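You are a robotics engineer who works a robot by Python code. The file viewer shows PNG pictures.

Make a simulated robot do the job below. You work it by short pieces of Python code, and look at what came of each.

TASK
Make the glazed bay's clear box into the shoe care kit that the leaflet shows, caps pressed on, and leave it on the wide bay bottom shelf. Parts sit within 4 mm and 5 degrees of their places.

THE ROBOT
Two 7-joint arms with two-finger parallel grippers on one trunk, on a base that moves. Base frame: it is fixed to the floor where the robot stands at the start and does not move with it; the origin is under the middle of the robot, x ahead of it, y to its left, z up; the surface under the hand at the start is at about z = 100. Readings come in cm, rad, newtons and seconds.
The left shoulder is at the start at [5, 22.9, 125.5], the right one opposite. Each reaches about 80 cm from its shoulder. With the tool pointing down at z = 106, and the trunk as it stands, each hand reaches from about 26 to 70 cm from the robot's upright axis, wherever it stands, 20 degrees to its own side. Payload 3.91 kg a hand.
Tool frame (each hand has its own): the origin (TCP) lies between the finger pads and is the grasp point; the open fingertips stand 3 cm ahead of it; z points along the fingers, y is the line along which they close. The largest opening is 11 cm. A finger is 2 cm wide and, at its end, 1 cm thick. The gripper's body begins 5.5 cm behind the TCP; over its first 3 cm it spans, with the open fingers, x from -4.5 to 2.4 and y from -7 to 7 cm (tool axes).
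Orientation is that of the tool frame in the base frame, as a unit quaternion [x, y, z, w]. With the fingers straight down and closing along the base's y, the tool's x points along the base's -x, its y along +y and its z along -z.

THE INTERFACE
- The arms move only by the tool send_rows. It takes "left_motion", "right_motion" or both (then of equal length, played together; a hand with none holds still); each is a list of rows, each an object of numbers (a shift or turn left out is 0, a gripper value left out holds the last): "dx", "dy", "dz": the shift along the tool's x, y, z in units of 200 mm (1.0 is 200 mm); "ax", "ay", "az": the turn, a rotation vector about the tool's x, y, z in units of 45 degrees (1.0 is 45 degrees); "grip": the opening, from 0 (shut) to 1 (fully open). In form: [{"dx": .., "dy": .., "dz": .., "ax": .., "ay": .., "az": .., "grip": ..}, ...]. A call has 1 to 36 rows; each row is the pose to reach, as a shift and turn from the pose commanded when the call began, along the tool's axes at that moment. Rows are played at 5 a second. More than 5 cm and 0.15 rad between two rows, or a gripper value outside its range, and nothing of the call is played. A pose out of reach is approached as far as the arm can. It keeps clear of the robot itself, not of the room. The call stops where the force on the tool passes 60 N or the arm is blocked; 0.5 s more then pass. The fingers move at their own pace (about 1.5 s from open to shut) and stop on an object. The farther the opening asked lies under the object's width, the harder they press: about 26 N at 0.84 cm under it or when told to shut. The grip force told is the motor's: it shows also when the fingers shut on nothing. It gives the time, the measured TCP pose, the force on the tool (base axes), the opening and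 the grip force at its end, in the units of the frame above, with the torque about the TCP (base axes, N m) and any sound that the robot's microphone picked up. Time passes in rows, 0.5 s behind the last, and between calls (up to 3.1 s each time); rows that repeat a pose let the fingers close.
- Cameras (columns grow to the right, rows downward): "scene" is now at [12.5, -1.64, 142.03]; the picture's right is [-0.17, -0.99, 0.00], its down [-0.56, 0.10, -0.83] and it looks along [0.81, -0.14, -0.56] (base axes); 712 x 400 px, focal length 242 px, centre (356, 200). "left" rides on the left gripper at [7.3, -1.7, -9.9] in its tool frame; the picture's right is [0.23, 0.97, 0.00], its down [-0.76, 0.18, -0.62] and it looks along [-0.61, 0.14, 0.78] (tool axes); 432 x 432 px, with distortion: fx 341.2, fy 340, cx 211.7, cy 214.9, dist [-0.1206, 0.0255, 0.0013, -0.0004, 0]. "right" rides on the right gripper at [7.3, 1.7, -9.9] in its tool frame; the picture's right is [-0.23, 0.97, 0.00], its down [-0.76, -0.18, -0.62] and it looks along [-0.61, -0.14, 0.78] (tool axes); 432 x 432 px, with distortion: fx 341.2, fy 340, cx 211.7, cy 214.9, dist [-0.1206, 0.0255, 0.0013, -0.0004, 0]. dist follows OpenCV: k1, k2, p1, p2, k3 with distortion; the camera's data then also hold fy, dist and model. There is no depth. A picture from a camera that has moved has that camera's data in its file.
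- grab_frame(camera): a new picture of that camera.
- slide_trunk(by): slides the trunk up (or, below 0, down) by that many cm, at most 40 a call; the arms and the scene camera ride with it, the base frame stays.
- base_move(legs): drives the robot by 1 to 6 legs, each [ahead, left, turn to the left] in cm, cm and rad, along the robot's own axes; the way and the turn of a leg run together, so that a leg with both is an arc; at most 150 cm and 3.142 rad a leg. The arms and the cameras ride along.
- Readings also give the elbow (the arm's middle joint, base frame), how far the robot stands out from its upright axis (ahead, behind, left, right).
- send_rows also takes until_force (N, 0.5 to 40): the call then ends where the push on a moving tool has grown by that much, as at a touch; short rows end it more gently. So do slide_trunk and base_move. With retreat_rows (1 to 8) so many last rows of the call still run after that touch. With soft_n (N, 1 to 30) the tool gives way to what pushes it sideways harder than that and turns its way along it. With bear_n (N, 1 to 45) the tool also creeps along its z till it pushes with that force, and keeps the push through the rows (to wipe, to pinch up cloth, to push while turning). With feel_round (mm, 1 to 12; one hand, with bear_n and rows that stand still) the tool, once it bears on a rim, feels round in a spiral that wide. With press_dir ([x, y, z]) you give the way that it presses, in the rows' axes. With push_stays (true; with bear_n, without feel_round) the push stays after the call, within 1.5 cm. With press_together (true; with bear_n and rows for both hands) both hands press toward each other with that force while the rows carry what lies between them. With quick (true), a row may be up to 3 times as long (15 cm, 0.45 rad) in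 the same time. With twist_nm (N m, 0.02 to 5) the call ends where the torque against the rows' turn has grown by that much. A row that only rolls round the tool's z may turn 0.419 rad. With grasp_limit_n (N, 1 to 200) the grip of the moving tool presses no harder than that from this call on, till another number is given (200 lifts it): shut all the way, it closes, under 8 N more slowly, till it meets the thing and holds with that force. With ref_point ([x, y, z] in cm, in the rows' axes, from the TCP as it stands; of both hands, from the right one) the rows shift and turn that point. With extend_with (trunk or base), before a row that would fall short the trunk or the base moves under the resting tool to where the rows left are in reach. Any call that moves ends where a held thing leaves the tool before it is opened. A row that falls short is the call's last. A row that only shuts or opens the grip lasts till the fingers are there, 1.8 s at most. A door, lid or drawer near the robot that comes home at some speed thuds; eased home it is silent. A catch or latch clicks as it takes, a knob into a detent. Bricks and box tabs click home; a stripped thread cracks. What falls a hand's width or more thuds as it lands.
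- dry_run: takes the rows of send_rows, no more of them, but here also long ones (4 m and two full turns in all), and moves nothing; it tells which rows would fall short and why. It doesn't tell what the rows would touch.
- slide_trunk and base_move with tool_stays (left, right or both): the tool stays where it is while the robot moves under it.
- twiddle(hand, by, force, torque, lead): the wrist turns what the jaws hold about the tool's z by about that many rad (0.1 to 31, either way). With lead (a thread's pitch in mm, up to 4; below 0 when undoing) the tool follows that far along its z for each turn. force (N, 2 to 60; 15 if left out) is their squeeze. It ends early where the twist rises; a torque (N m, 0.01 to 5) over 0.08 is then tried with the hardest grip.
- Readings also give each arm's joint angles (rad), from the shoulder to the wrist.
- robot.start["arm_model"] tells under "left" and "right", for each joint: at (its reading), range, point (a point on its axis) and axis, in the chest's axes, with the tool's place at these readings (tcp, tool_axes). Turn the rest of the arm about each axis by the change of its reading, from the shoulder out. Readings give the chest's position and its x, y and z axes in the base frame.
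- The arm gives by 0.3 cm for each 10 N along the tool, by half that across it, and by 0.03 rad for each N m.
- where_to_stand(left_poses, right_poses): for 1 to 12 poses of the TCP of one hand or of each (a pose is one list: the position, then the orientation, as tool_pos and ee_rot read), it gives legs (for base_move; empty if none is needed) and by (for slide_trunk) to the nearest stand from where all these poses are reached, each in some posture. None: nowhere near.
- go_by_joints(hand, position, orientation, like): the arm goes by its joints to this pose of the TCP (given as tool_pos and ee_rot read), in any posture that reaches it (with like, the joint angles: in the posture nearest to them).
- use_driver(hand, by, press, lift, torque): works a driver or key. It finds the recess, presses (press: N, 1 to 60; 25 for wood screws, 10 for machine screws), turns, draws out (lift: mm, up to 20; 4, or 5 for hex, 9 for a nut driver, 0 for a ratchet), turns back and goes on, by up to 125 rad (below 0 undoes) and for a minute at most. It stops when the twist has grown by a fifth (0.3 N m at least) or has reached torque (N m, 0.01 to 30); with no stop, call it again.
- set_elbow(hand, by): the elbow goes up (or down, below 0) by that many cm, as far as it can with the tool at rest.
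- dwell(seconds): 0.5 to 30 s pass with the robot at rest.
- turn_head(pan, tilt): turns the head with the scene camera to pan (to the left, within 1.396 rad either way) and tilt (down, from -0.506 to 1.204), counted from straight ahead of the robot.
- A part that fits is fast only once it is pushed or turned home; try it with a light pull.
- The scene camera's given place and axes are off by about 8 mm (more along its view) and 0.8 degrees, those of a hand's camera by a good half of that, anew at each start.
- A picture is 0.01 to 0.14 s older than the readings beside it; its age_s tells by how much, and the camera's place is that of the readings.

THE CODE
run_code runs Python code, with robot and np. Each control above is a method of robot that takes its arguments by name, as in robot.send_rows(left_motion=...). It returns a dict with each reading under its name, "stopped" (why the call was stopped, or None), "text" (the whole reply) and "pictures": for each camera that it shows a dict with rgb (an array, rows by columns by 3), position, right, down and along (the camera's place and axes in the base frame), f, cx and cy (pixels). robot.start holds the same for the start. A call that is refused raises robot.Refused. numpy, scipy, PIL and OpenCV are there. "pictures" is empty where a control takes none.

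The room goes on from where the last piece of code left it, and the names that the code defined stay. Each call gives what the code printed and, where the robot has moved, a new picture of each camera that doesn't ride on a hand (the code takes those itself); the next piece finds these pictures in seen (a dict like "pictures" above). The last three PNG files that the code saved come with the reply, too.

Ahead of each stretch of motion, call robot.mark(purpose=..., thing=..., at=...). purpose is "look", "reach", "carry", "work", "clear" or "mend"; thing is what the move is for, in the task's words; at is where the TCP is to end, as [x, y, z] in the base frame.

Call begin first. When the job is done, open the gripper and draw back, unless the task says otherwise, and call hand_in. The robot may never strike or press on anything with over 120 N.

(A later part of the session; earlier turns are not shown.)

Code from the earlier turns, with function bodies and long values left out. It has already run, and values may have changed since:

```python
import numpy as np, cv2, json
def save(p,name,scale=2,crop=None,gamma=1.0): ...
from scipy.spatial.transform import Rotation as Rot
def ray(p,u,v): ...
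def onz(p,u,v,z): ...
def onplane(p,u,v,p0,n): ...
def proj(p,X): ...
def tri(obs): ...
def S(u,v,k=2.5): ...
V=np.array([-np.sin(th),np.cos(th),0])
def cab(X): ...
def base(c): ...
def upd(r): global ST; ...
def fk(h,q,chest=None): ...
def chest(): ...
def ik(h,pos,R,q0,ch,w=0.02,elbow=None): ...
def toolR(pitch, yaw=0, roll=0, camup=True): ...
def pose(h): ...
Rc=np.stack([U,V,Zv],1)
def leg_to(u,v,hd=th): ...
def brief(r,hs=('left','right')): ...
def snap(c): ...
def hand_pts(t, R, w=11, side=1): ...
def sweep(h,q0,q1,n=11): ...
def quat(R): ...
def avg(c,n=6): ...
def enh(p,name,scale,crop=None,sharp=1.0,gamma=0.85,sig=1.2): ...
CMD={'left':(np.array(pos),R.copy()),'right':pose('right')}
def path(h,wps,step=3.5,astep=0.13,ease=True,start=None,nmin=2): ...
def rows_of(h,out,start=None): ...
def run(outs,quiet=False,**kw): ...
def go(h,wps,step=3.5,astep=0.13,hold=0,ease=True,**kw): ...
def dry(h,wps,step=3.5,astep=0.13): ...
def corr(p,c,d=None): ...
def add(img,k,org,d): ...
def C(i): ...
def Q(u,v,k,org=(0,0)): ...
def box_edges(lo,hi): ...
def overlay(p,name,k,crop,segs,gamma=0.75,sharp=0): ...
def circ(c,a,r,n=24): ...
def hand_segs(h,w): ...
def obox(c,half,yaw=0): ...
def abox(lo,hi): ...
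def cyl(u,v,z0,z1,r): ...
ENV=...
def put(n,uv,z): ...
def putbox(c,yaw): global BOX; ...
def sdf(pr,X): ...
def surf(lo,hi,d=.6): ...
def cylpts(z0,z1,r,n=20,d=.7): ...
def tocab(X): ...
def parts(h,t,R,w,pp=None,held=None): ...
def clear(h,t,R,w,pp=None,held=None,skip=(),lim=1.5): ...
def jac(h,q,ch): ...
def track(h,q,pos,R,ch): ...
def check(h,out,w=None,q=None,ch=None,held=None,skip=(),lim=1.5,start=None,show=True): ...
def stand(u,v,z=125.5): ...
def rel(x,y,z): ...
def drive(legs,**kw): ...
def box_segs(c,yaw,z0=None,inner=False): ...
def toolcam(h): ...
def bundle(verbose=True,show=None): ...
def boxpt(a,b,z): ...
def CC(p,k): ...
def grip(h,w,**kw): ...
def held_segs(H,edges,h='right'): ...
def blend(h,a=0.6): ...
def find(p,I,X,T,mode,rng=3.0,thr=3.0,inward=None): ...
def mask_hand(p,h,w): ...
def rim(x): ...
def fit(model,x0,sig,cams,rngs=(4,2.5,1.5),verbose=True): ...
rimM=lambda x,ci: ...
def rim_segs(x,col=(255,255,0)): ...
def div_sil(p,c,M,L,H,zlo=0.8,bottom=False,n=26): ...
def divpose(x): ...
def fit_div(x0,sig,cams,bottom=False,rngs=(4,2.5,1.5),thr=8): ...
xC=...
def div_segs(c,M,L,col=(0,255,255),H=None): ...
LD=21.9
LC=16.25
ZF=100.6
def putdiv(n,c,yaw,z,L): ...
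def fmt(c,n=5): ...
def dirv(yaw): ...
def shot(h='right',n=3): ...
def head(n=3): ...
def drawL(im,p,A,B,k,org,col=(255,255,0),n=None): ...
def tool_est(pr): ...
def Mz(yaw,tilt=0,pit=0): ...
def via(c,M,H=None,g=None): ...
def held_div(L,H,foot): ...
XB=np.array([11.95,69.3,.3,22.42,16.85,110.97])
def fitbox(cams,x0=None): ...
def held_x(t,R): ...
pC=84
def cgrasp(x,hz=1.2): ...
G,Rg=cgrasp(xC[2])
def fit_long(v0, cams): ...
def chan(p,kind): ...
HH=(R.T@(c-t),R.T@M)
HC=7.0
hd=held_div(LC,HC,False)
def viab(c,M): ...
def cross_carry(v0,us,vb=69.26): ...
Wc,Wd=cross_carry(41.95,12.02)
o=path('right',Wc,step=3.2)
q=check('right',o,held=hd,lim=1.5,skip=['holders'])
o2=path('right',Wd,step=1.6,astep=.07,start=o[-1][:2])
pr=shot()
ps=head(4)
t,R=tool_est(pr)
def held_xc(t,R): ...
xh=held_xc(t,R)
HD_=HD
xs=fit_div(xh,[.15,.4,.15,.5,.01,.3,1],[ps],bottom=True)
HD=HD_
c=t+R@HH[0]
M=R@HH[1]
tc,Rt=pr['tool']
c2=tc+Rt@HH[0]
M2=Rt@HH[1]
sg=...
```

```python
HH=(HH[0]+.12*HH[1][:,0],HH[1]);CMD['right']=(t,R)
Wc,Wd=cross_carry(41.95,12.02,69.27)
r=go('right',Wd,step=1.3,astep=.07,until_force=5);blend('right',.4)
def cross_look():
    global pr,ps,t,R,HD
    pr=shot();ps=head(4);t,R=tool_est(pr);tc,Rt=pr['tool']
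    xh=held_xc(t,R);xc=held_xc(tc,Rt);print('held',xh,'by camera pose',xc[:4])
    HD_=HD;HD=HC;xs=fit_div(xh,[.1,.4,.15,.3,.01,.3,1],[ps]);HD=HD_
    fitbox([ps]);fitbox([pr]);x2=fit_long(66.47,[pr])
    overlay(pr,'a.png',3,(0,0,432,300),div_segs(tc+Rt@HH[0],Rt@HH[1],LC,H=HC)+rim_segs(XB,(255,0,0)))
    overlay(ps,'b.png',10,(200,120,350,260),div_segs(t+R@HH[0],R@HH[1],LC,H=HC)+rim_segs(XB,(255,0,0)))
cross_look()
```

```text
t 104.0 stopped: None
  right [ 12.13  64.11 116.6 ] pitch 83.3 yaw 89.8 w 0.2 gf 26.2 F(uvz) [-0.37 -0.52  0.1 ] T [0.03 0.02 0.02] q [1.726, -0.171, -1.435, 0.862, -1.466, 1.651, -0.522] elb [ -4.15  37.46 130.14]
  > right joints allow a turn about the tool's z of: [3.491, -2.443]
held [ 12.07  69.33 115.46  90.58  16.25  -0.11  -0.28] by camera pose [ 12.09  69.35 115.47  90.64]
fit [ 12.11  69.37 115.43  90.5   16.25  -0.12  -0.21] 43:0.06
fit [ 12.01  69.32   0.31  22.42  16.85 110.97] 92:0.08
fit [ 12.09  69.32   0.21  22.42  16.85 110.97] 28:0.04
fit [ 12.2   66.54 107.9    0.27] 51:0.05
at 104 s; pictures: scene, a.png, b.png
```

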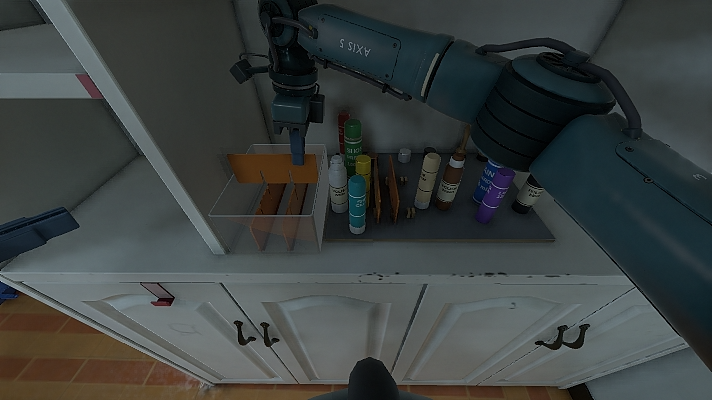

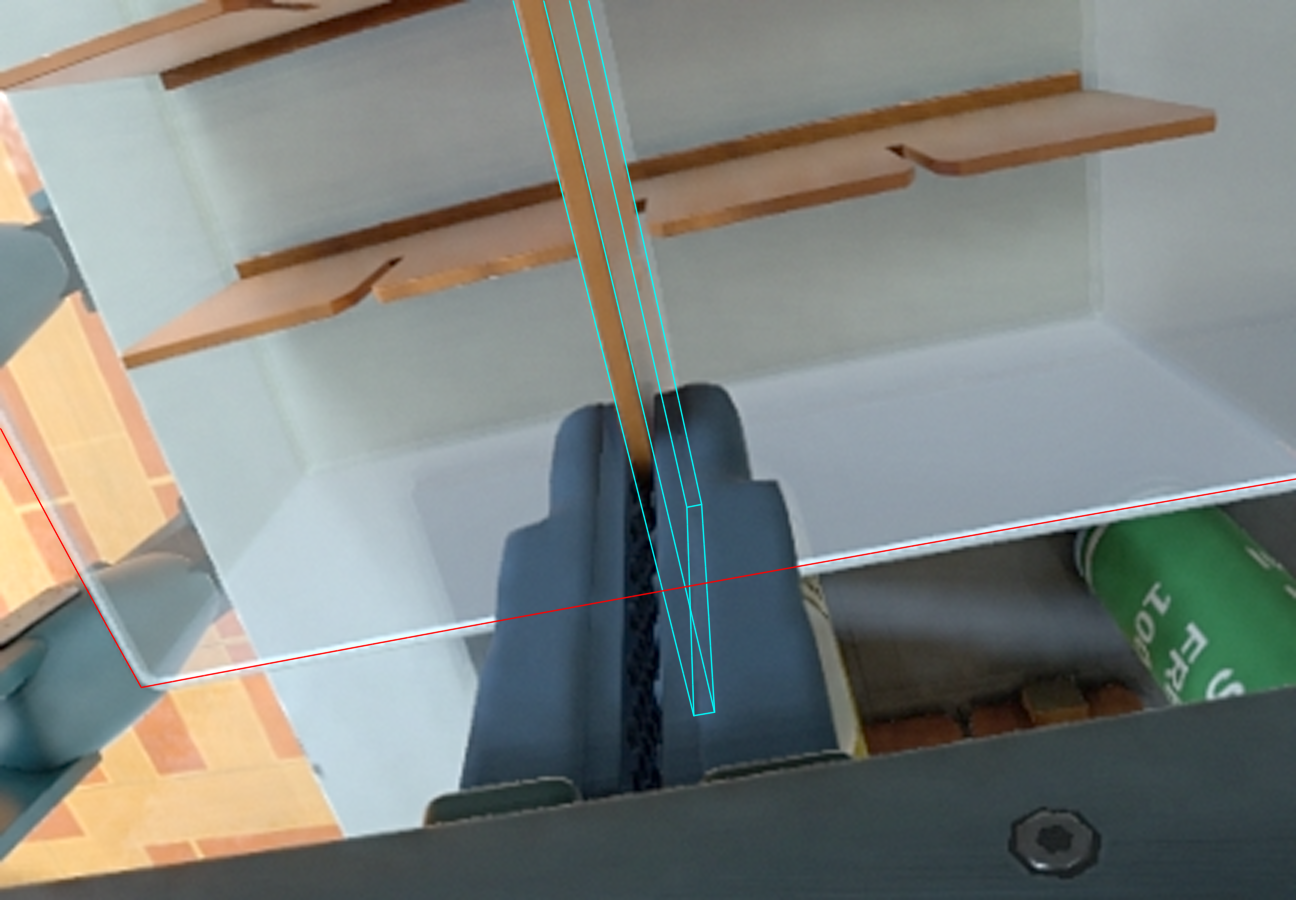

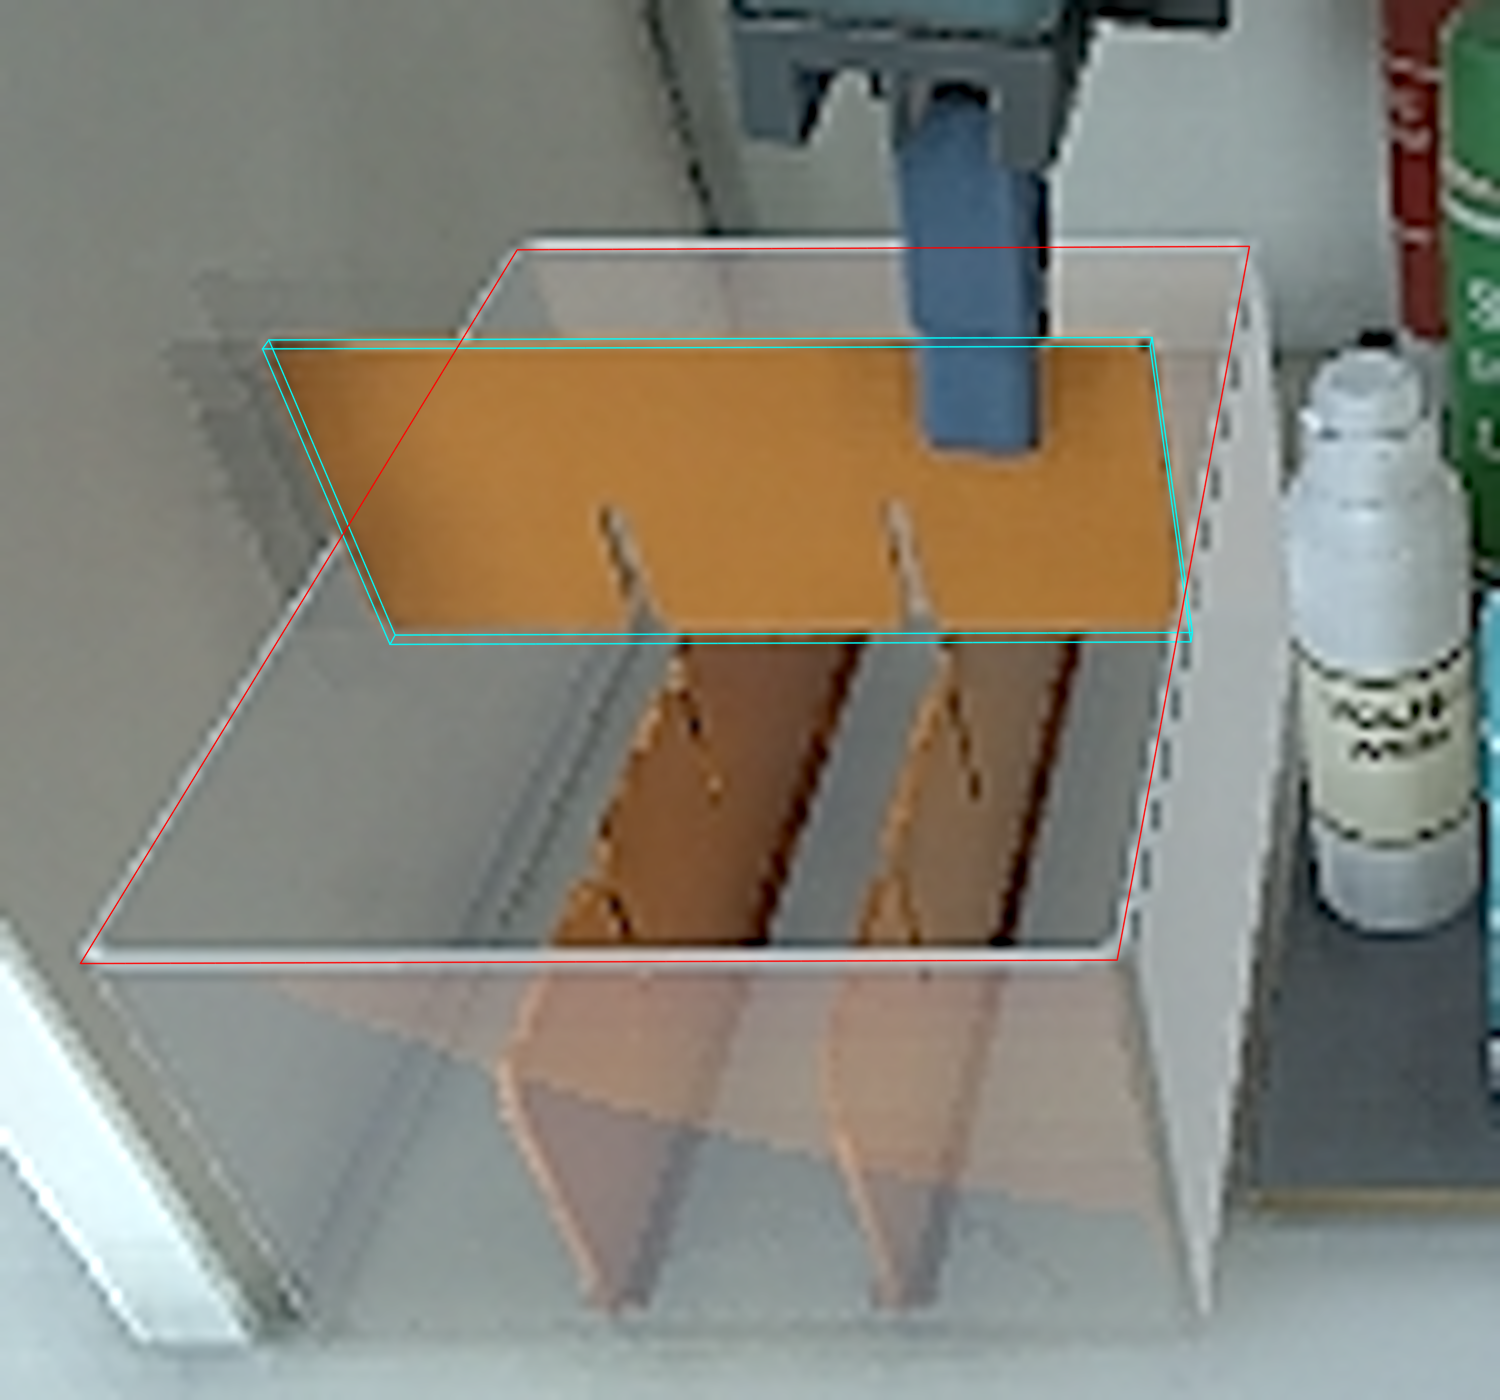

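```python
CMD['right']=(t,R)
robot.mark(purpose="work", thing="cross divider", at=list(base(viab([12.1,69.27,100.9],Mz(90.4))[0])))
r=go('right',[viab([12.1,69.27,107.5],Mz(90.4)),viab([12.1,69.27,100.8],Mz(90.4))],step=.6,until_force=6)
cross_look()
```

```text
t 107.7 stopped: None
  right [ 12.24  63.97 108.99] pitch 83.7 yaw 92.9 w 0.2 gf 25.5 F(uvz) [ 0.21  0.37 -0.4 ] T [-0.03  0.    0.02] q [1.6, -0.15, -1.508, 0.915, -1.525, 1.543, -0.511] elb [ -3.85  36.52 126.09]
  > right joints allow a turn about the tool's z of: [3.491, -2.443]
held [ 12.12  69.26 107.83  90.59  16.25   0.17   0.14] by camera pose [ 12.12  69.26 107.84  90.68]
fit [ 12.12  69.21 107.83  90.53  16.25   0.16  -0.34] 33:0.14
fit [ 12.02  69.31   0.24  22.42  16.85 110.97] 98:0.08
fit [ 11.95  69.3    0.3   22.42  16.85 110.97] 0:0.00
fit [ 11.95  66.58 107.9    0.24] 37:0.04
at 108 s; pictures: scene, a.png, b.png
```

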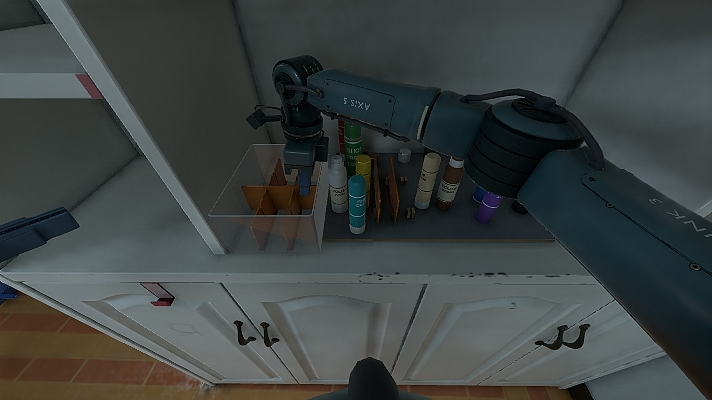

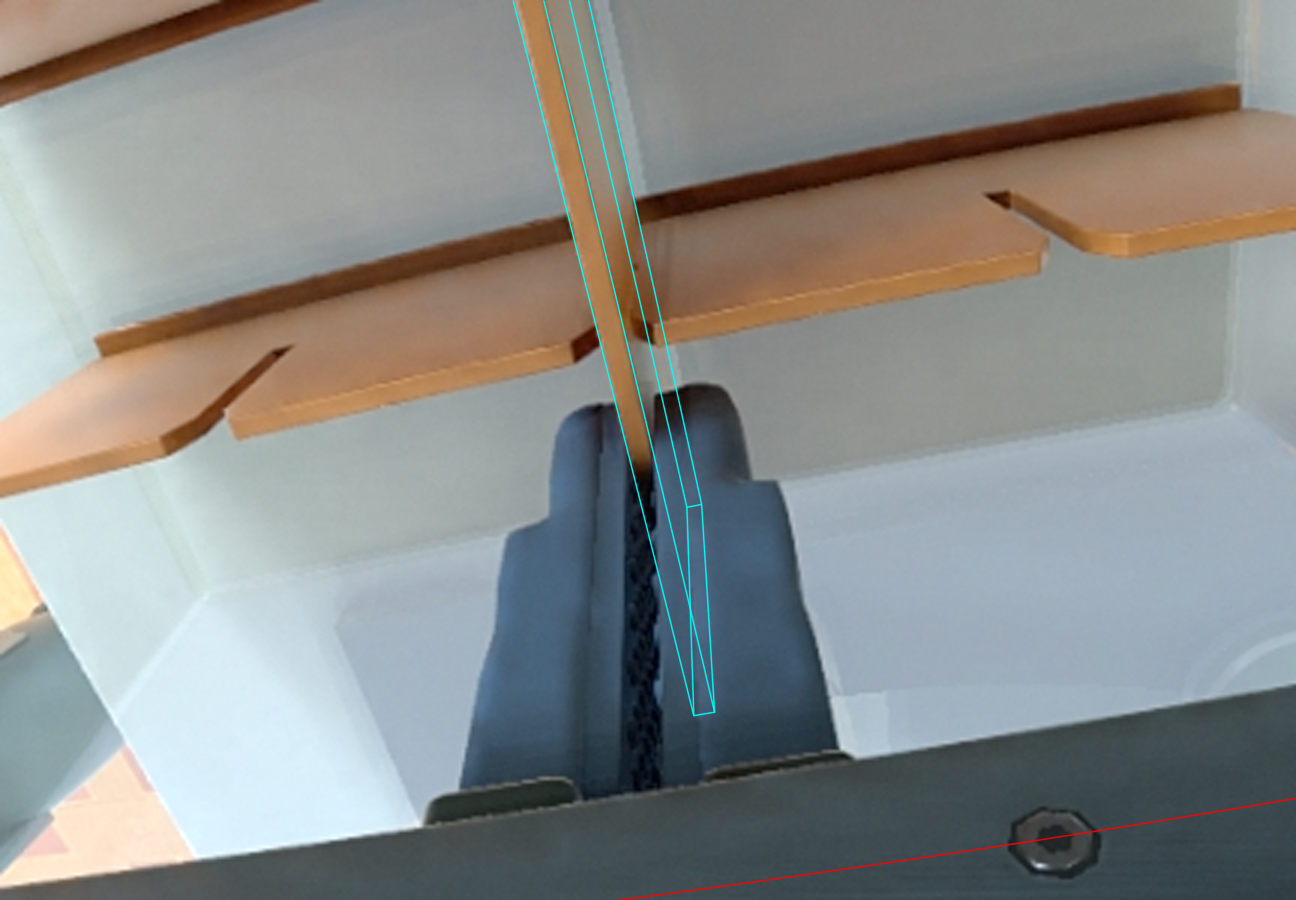

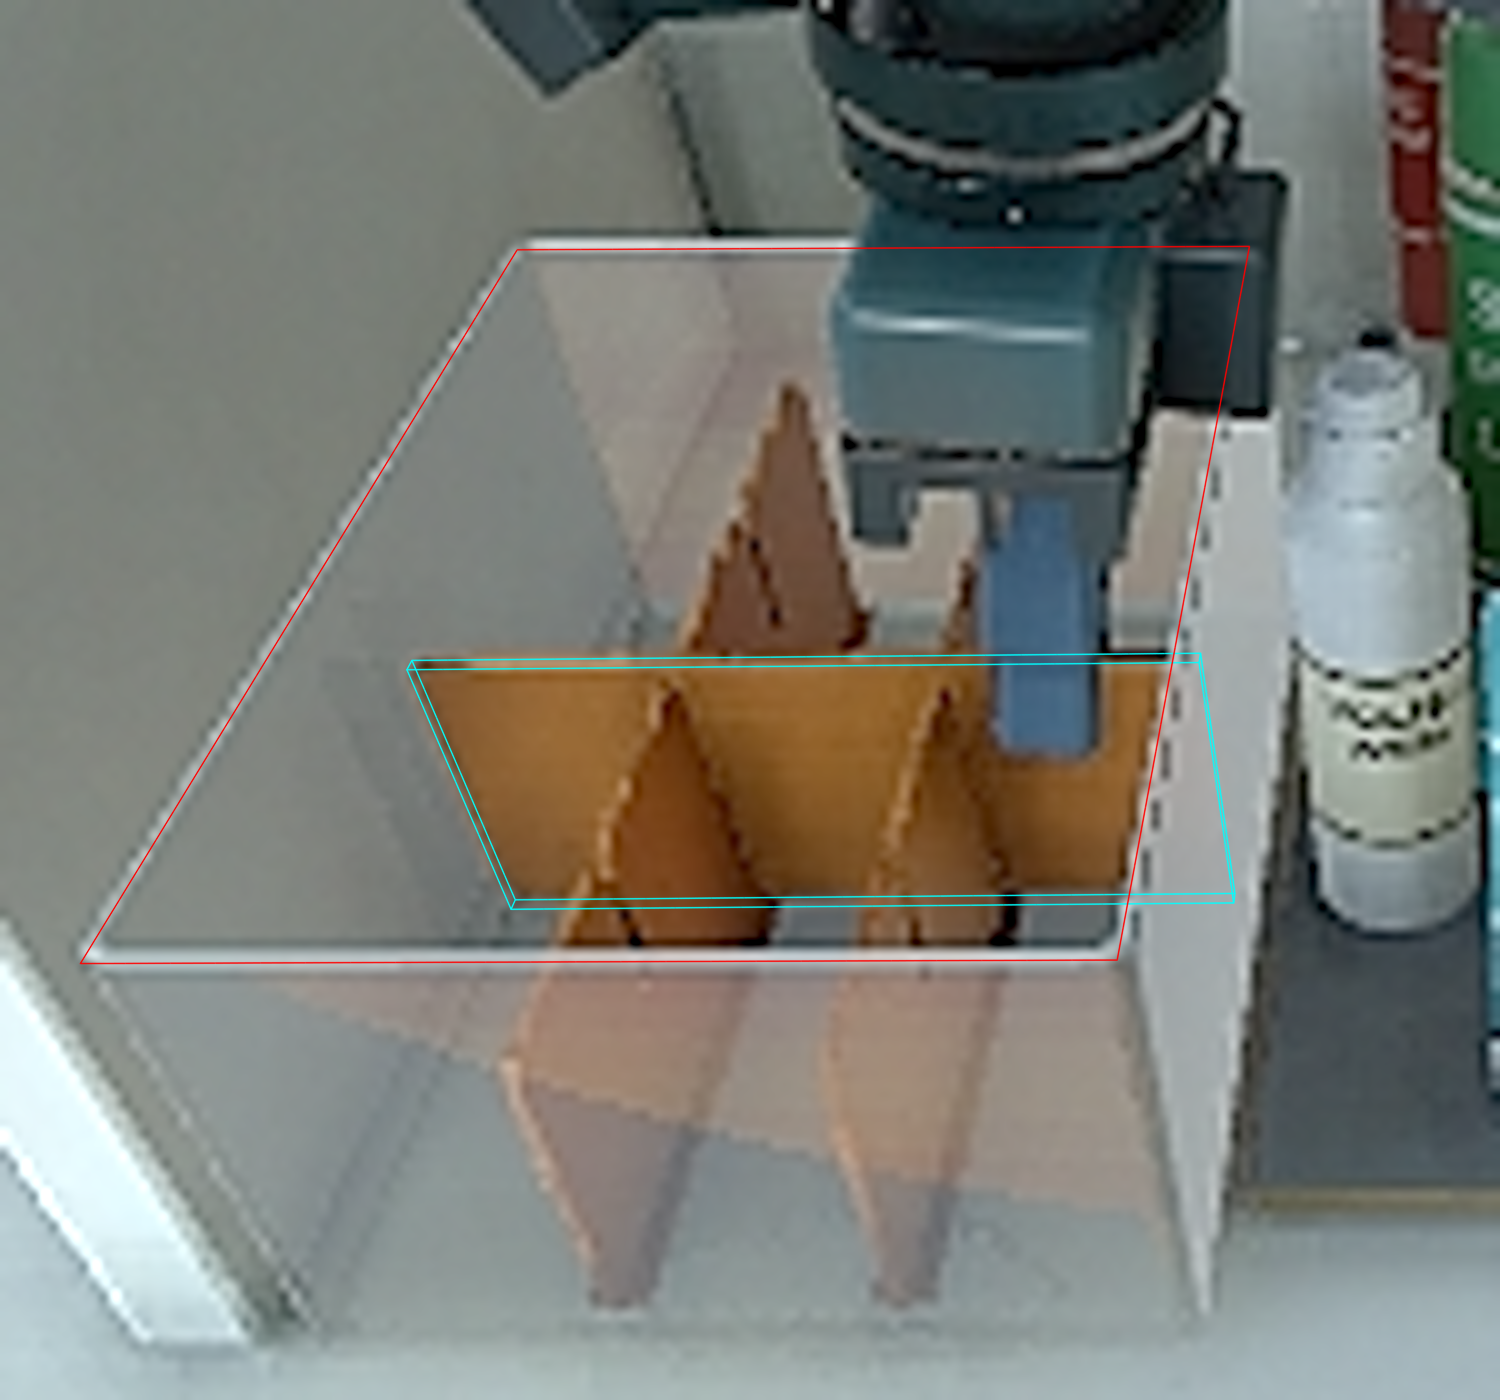

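```python
def putx(n,u): ENV[n]=[obox([u,69.28,ZF+.3+3.5],[LC/2,.15,3.5],90.35)]
robot.mark(purpose="clear", thing="cross divider", at=list(base([11,64,114.8])))
r=grip('right',1.5,quiet=True);CMD['right']=(t,R);putx('x2',12.1)
putdiv('L1',[12.08,72.03],.3,ZF,LD);putdiv('L2',[12.1,66.53],.3,ZF,LD)
def to_cross(x,hz=1.2):
    G,Rg=cgrasp(x,hz);c0=cab(CMD['right'][0])
    W=[(c0+[0,0,4.2],CMD['right'][1]),([min(c0[0]-3,5),63.5,115.3],toolR(80,72)),([-.5,55,115.3],toolR(80,38)),([2,min(x[1]+1,48),114.5],toolR(82,10)),([7.5,x[1],113.3],Rg),(G+[0,0,3.8],Rg)]
    return W,G,Rg
W,G,Rg=to_cross(xC[1])
o=path('right',W,step=3.0,astep=.14);q=check('right',o,lim=1.5)
```

```text
16 rows, ik err 0.02 q end [ 1.7   0.43 -1.55  1.58 -1.55  1.61  1.16] elb [ -5.27  18.91 129.05] q4 0.90..1.93 q5 -1.55..-1.49 q6 1.54..1.62 q7 -0.51..1.27
    fing-x2 0.6@0, fing-L2 1.0@0, fing-box 1.2@5, body-white 1.5@0
at 108 s; pictures: scene
```

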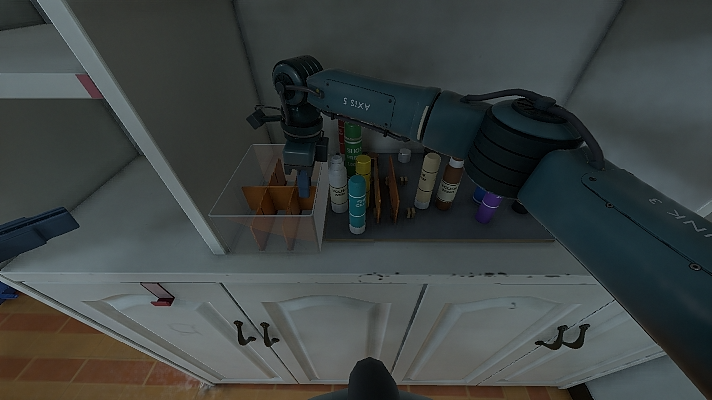

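```python
robot.mark(purpose="reach", thing="cross divider", at=list(base(G)))
r=run({'right':o});blend('right',.6)
pr=shot();t,R=tool_est(pr)
x=fit_div(xC[1],[.3,.4,.02,2,.02],[pr]);print(xC[1])
overlay(pr,'b.png',2.5,(0,0,432,300),div_segs(*divpose(xC[1]),LC,H=7))
if abs(x[1]-xC[1][1])<.25:
    CMD['right']=(t,R)
    r=run({'right':path('right',[(G,Rg)],step=1.8)+[(base(G),Rg,0.0)]});blend('right',.5)
    pr=shot();t,R=tool_est(pr)
    c,M=divpose([15.87,xC[1][1],107.73,0]);HH=(R.T@(c-t),R.T@M);print(HH[0],Rot.from_matrix(HH[1].T@toolR(pC,0).T@Rc).as_rotvec()*57.3)
    hd=held_div(LC,HC,False);ENV.pop('c2',None)
    W=[(cab(CMD['right'][0])+[0,0,3],CMD['right'][1]),viab([8,45.55,106.5],Mz(0)),viab([-2.5,45.8,109.5],Mz(2)),viab([-6,48.5,112],Mz(35,-4))]
    o=path('right',W,step=3.2);q=check('right',o,held=hd,lim=1.5,skip=['holders'])
    print([fmt(clear('right',o[-1][0]+a*V,o[-1][1],.3,held=hd,lim=3)) for a in(3,6.5)])
```

```text
t 112.0 stopped: None
  right [ 10.44  45.51 112.7 ] pitch 84.1 yaw -1.1 w 1.49 gf 0.1 F(uvz) [ 0.22 -0.04 -0.1 ] T [0.02 0.02 0.03] q [1.698, 0.433, -1.532, 1.585, -1.548, 1.62, 1.157] elb [ -5.43  18.98 128.79]
  > right joints allow a turn about the tool's z of: [1.745, -4.014]
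fit [ 15.76  45.53 107.71  -0.14  16.22] 14:0.11
[ 15.76  45.55 107.71   0.13  16.22]
t 113.6 stopped: None
  right [ 10.46  45.51 108.91] pitch 84.0 yaw -1.0 w 0.19 gf 26.3 F(uvz) [ 0.05 -0.92  0.5 ] T [ 0.01 -0.02  0.01] q [1.648, 0.438, -1.587, 1.599, -1.597, 1.545, 1.166] elb [ -5.02  18.61 127.26]
  > right joints allow a turn about the tool's z of: [1.745, -4.014]
[ 5.23 -0.05  1.77] [-0.05 -0.05 -0.06]
13 rows, ik err 0.02 q end [ 1.86  0.5  -1.29  2.26 -1.23  1.75  1.2 ] elb [ -7.22  16.79 133.7 ] q4 1.60..2.26 q5 -1.58..-1.23 q6 1.56..1.75 q7 1.16..1.65
    held-mat 0.8@0, held-counter 1.4@0
['', 'held-box 1.4']
at 114 s; pictures: scene, b.png
```

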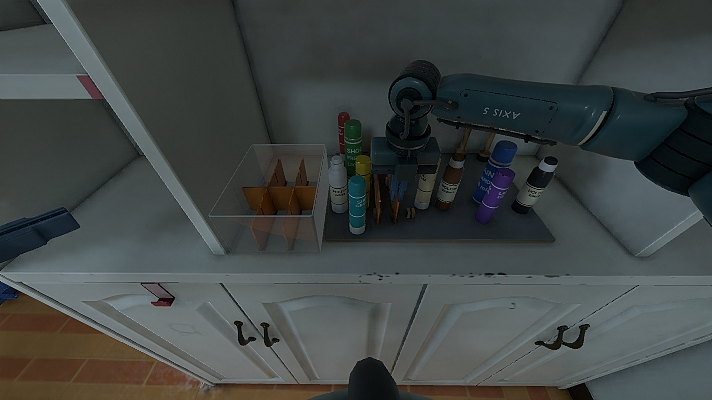

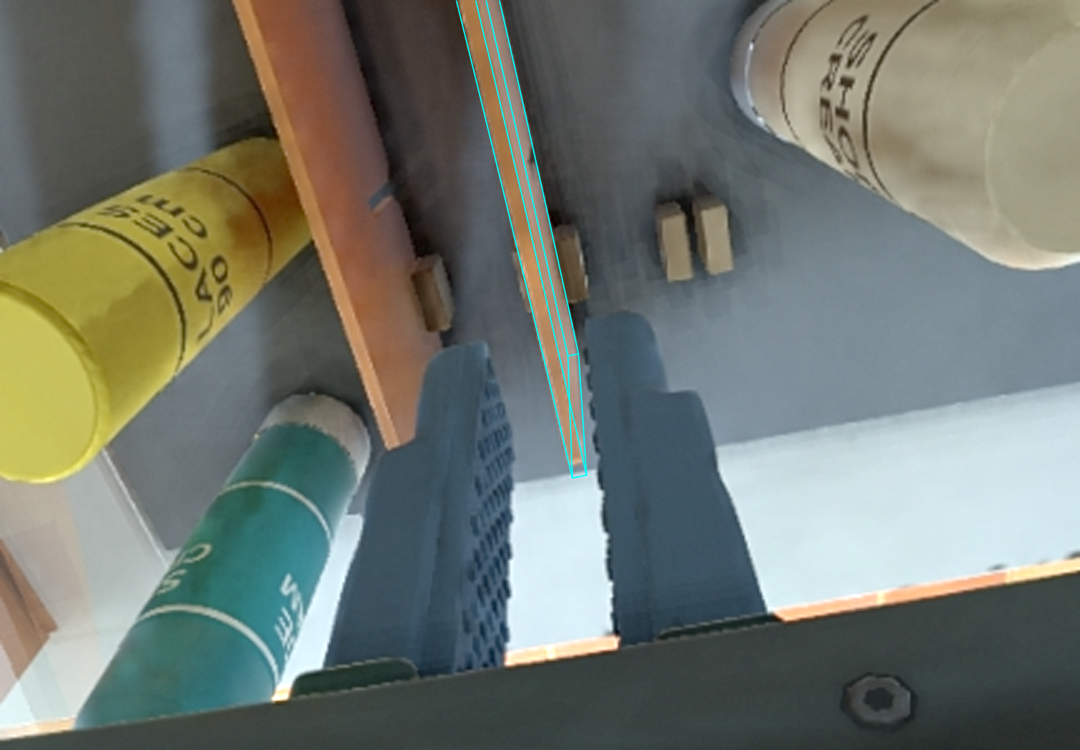

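```python
HH=(HH[0]*[1,0,1],HH[1])
US=17.62
robot.mark(purpose="carry", thing="cross divider", at=list(base(viab([US,69.3,100.9],Mz(90.35))[0])))
r=run({'right':o},quiet=True)
r=drive([leg_to(-39.3,59.5)]);pr=shot();CMD['right']=pr['tool']
Wc=[viab([-3,63,112],Mz(72,-14)),viab([4.0,69.25,111.7],Mz(90.35,-22))]
Wd=[viab([5.0,69.25,109.7],Mz(90.35,-20)),viab([9,69.26,108.6],Mz(90.35,-11)),viab([13.5,69.28,108.5],Mz(90.35,-4)),viab([US,69.3,108.45],Mz(90.35,0))]
o=path('right',Wc,step=3.0);q=check('right',o,held=hd,lim=1.5)
o2=path('right',Wd,step=1.6,astep=.07,start=o[-1][:2]);check('right',o2,held=hd,lim=1.5,q=q,start=o[-1][:2]);d=dry('right',Wc+Wd)
```

```text
t 118.2 stopped: None
  left [ -9.24  95.31 119.13] pitch 8.2 yaw -33.0 w 0.53 gf 0.1 F(uvz) [-0.34 -1.03 -0.2 ] T [-0.02  0.02 -0.03] q [0.972, 2.349, -1.459, 2.421, 0.625, 0.595, -2.328] elb [-51.02 105.88 136.75]
  right [-10.94  52.4  120.2 ] pitch 82.7 yaw 1.0 w 0.2 gf 26.4 F(uvz) [-0.52 -0.35 -0.2 ] T [-0.01  0.04  0.01] q [1.857, 0.503, -1.285, 2.255, -1.229, 1.752, 1.203] elb [ -8.01  23.44 133.53]
base [-39.32  59.51 125.18] [29.21, 53.39, -0.273] [38.4, 29.5, 52.6, 42.4]
10 rows, ik err 0.01 q end [ 1.79  0.21 -1.4   1.87 -1.7   1.64  0.06] elb [ -4.37  32.14 132.17] q4 1.87..2.26 q5 -1.70..-1.24 q6 1.64..1.77 q7 0.06..1.18
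    held-box 0.7@9, held-partL 1.2@9
13 rows, ik err 0.02 q end [ 1.71 -0.11 -1.41  0.7  -1.52  1.69 -0.75] elb [ -4.02  41.87 129.7 ] q4 0.70..1.86 q5 -1.71..-1.52 q6 1.60..1.69 q7 -0.75..0.05
    held-box 0.1@12, held-L1 0.5@12, held-L2 0.5@12, held-x2 0.6@8, wrist-shelf 1.0@2, held-partL 1.2@12
14 rows; every row is in reach
at 118 s; pictures: scene
```

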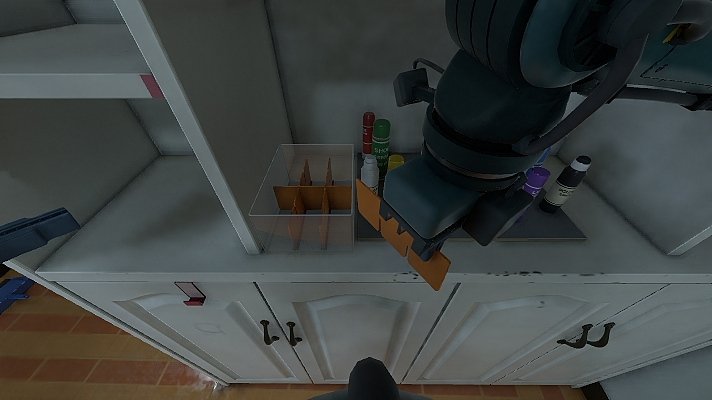

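```python
r=run({'right':o});blend('right',.6)
XB=np.array([12.02,69.31,.33,22.42,16.85,110.97])
def slots_head(ps,t,R):
    """lengthwise offset of the held cross divider's slots in the head picture"""
    c=t+R@HH[0];M=R@HH[1]
    def mod(x,ci):
        X=np.array([c+(a+x[0])*M[:,0]-h_*M[:,2] for a in(-2.75,2.75) for h_ in(4.1,4.6,5.1,5.6,6.1)])
        return [(X,np.tile(M[:,2],(len(X),1)),'norange','ridge',None,5)]
    return fit(mod,[0.],[.4],[ps],rngs=(3,2))[0][0]
def cross_look(show=True):
    global pr,ps,t,R,HD,ds,xs,xbx
    pr=shot();ps=head(4);t,R=tool_est(pr);tc,Rt=pr['tool']
    xh=held_xc(t,R);xc=held_xc(tc,Rt);print('held',xh,'by camera pose',xc[:4])
    HD_=HD;HD=HC;print('head outline',end=' ');xs=fit_div(xh,[.1,.4,.15,.3,.01,.3,1],[ps]);HD=HD_
    print('head slots',end=' ');ds=slots_head(ps,t,R)
    print('box head',end=' ');xbx=fitbox([ps]);print('box hand',end=' ');fitbox([pr]);print('L2 hand',end=' ');x2=fit_long(66.53,[pr])
    if show:
        overlay(pr,'a.png',2.5,(0,0,432,300),div_segs(tc+Rt@HH[0],Rt@HH[1],LC,H=HC)+rim_segs(XB,(255,0,0)))
        overlay(ps,'b.png',7,(220,120,390,260),div_segs(t+R@HH[0],R@HH[1],LC,H=HC)+rim_segs(XB,(255,0,0)))
cross_look()
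```

```text
t 121.2 stopped: None
  right [  0.77  63.72 119.2 ] pitch 67.2 yaw 16.2 w 0.2 gf 26.3 F(uvz) [-0.17 -0.15 -1.1 ] T [ 0.    0.02 -0.02] q [1.819, 0.216, -1.435, 1.871, -1.676, 1.604, 0.063] elb [ -4.79  31.82 133.05]
  > right joints allow a turn about the tool's z of: [2.967, -2.967]
held [  1.26  69.1  118.06  90.54  16.25 -21.98   0.01] by camera pose [  1.26  69.08 118.02  90.57]
head outline fit [  1.16  68.95 118.15  90.63  16.25 -21.94  -0.28] 32:0.10
head slots fit [0.13] 7:0.12
box head fit [ 12.01  69.27   0.12  22.42  16.96 110.97] 82:0.09
box hand fit [ 12.02  69.3    0.09  22.42  16.85 110.97] 32:0.14
L2 hand fit [ 11.82  66.51 107.9    0.33] 45:0.05
at 121 s; pictures: scene, a.png, b.png
```

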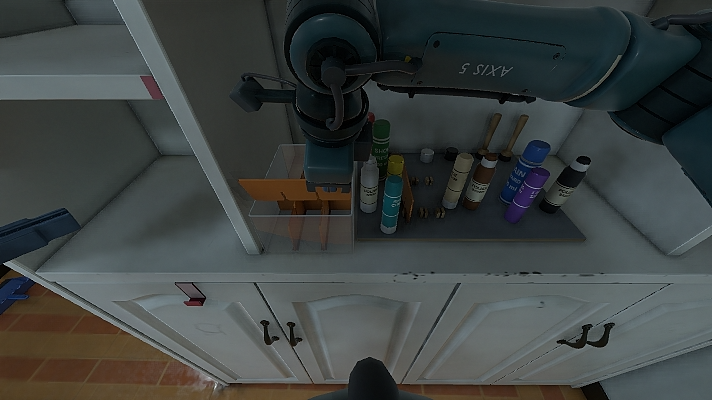

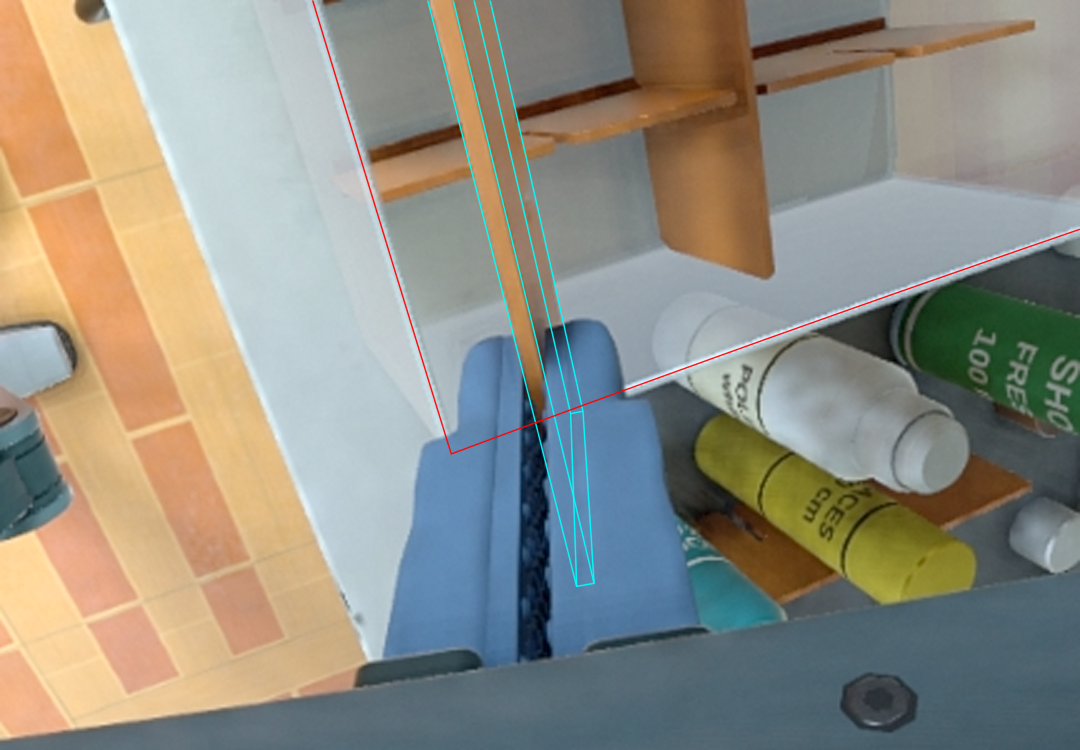

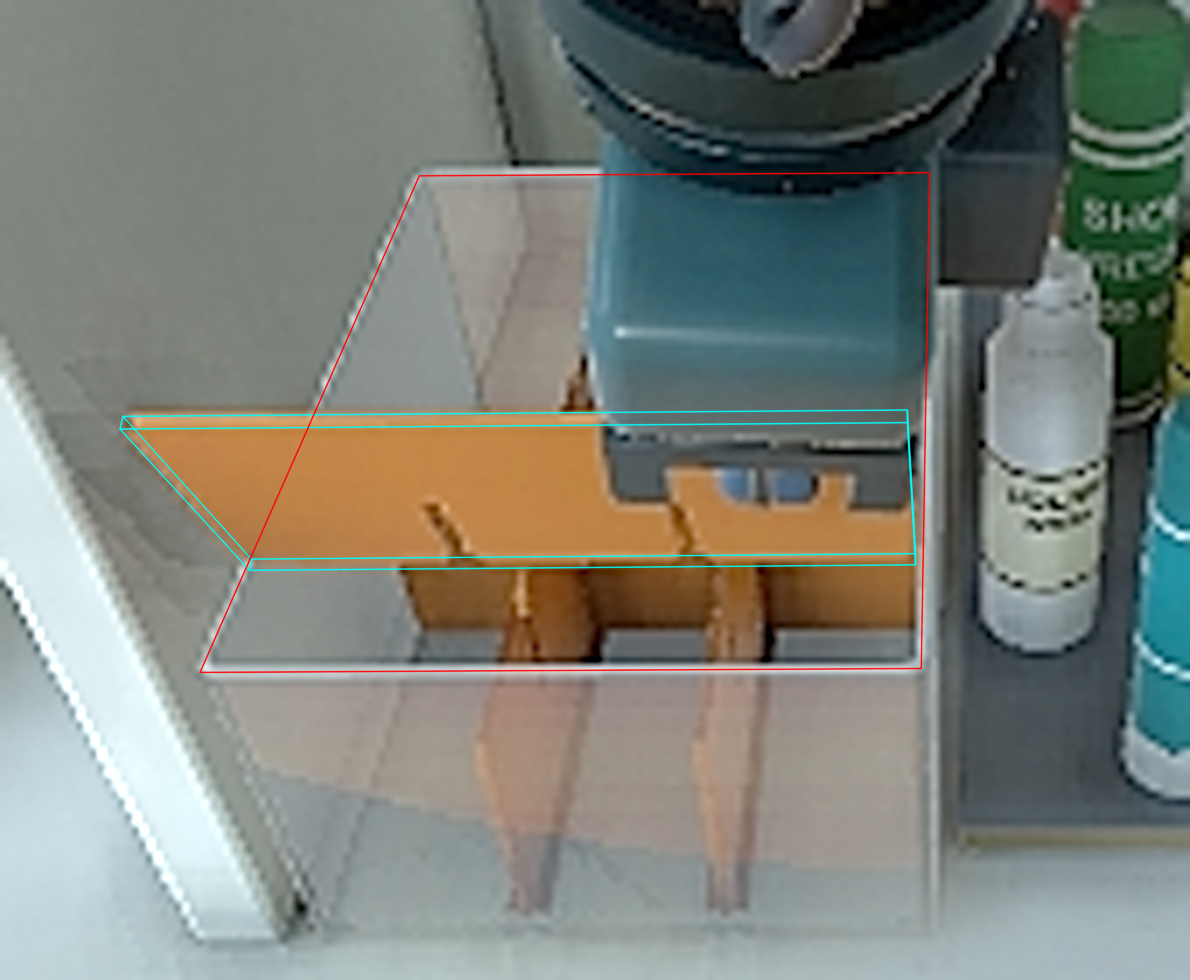

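```python
CMD['right']=(t,R)
Wd=[viab([5.0,69.27,109.7],Mz(90.35,-20)),viab([9,69.29,108.6],Mz(90.35,-11)),viab([13.5,69.3,108.5],Mz(90.35,-4)),viab([US,69.32,108.45],Mz(90.35,0))]
r=go('right',Wd,step=1.6,astep=.07,until_force=5);blend('right',.4)
cross_look()
```

```text
t 128.7 stopped: None
  right [ 17.61  63.77 116.81] pitch 83.9 yaw 90.0 w 0.2 gf 26.0 F(uvz) [-0.37  0.21 -0.2 ] T [ 0.01  0.   -0.04] q [1.721, -0.112, -1.44, 0.688, -1.492, 1.682, -0.75] elb [ -4.23  41.86 129.87]
  > right joints allow a turn about the tool's z of: [3.665, -2.094]
held [ 17.65  69.24 115.55  90.05  16.25   0.03   0.  ] by camera pose [ 17.66  69.23 115.57  89.98]
head outline fit [ 17.66  69.3  115.39  89.99  16.25  -0.01  -0.01] 43:0.03
head slots fit [0.1] 10:0.04
box head fit [ 12.    69.32   0.19  22.42  16.9  110.97] 79:0.05
box hand fit [ 12.03  69.3    0.07  22.42  16.85 110.97] 30:0.12
L2 hand fit [ 12.23  66.52 107.9    0.11] 43:0.03
at 129 s; pictures: scene, a.png, b.png
```

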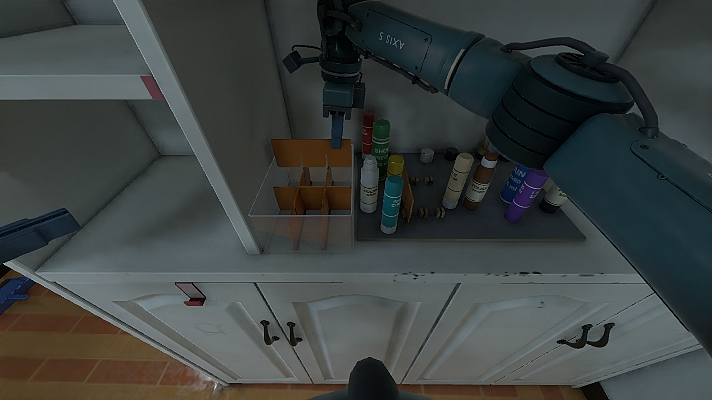

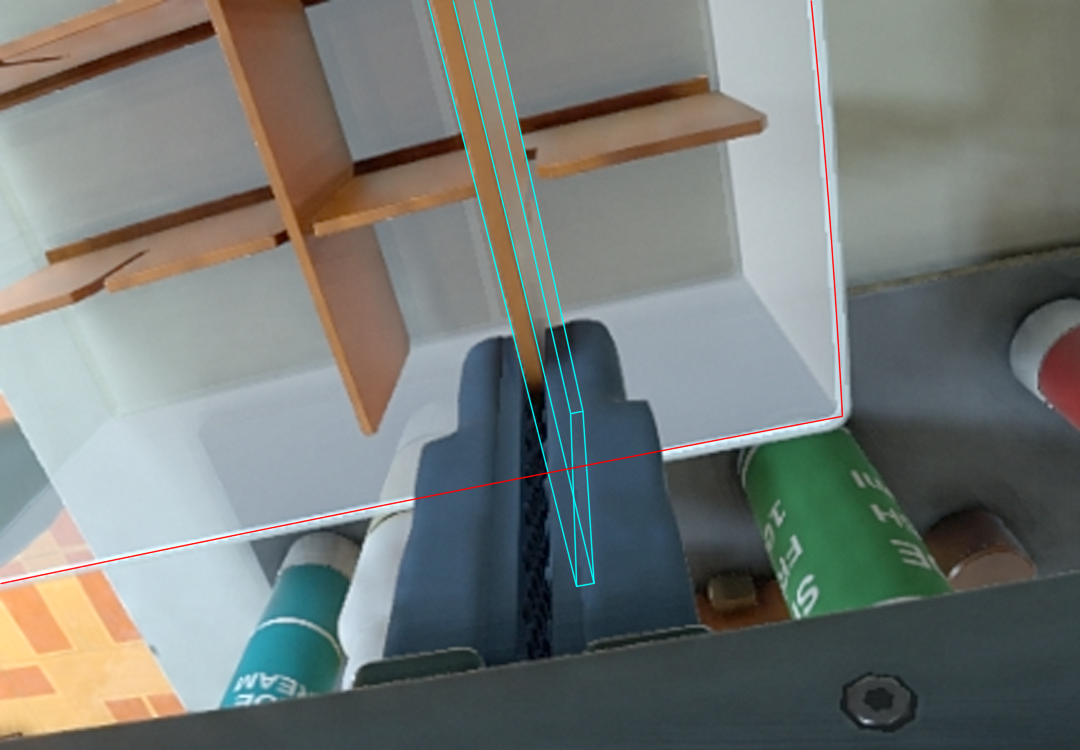

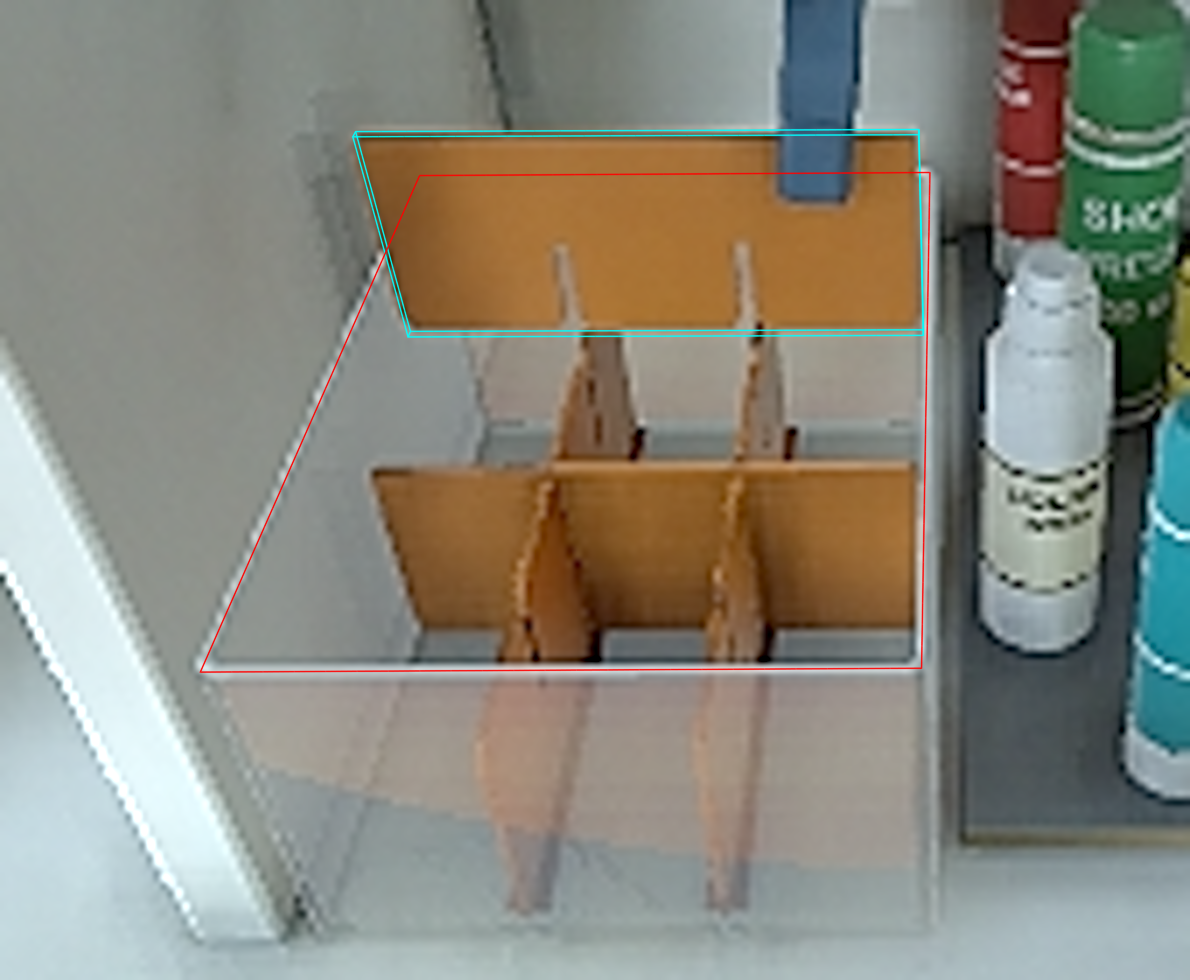

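```python
CMD['right']=(t,R)
robot.mark(purpose="work", thing="cross divider", at=list(base(viab([17.68,69.25,100.8],Mz(90.3))[0])))
r=go('right',[viab([17.68,69.25,107.5],Mz(90.3)),viab([17.68,69.25,100.75],Mz(90.3))],step=.6,until_force=6)
cross_look()
```

```text
t 132.5 stopped: None
  right [ 17.7   63.93 108.95] pitch 83.9 yaw 89.6 w 0.2 gf 26.3 F(uvz) [ 0.75 -0.83  0.4 ] T [ 0.01 -0.02  0.02] q [1.59, -0.075, -1.494, 0.77, -1.543, 1.557, -0.73] elb [ -3.55  40.79 125.94]
  > right joints allow a turn about the tool's z of: [3.665, -2.269]
held [ 17.68  69.28 107.74  90.36  16.25  -0.03  -0.04] by camera pose [ 17.69  69.3  107.74  90.39]
head outline fit [ 17.93  69.42 107.66  90.33  16.25  -0.05  -0.25] 39:0.14
head slots fit [0.] 0:0.00
box head fit [ 12.03  69.31   0.15  22.42  16.92 110.97] 100:0.08
box hand fit [ 12.06  69.31   0.41  22.42  16.85 110.97] 9:0.12
L2 hand fit [ 12.03  66.66 107.9    0.06] 29:0.03
at 132 s; pictures: scene, a.png, b.png
```

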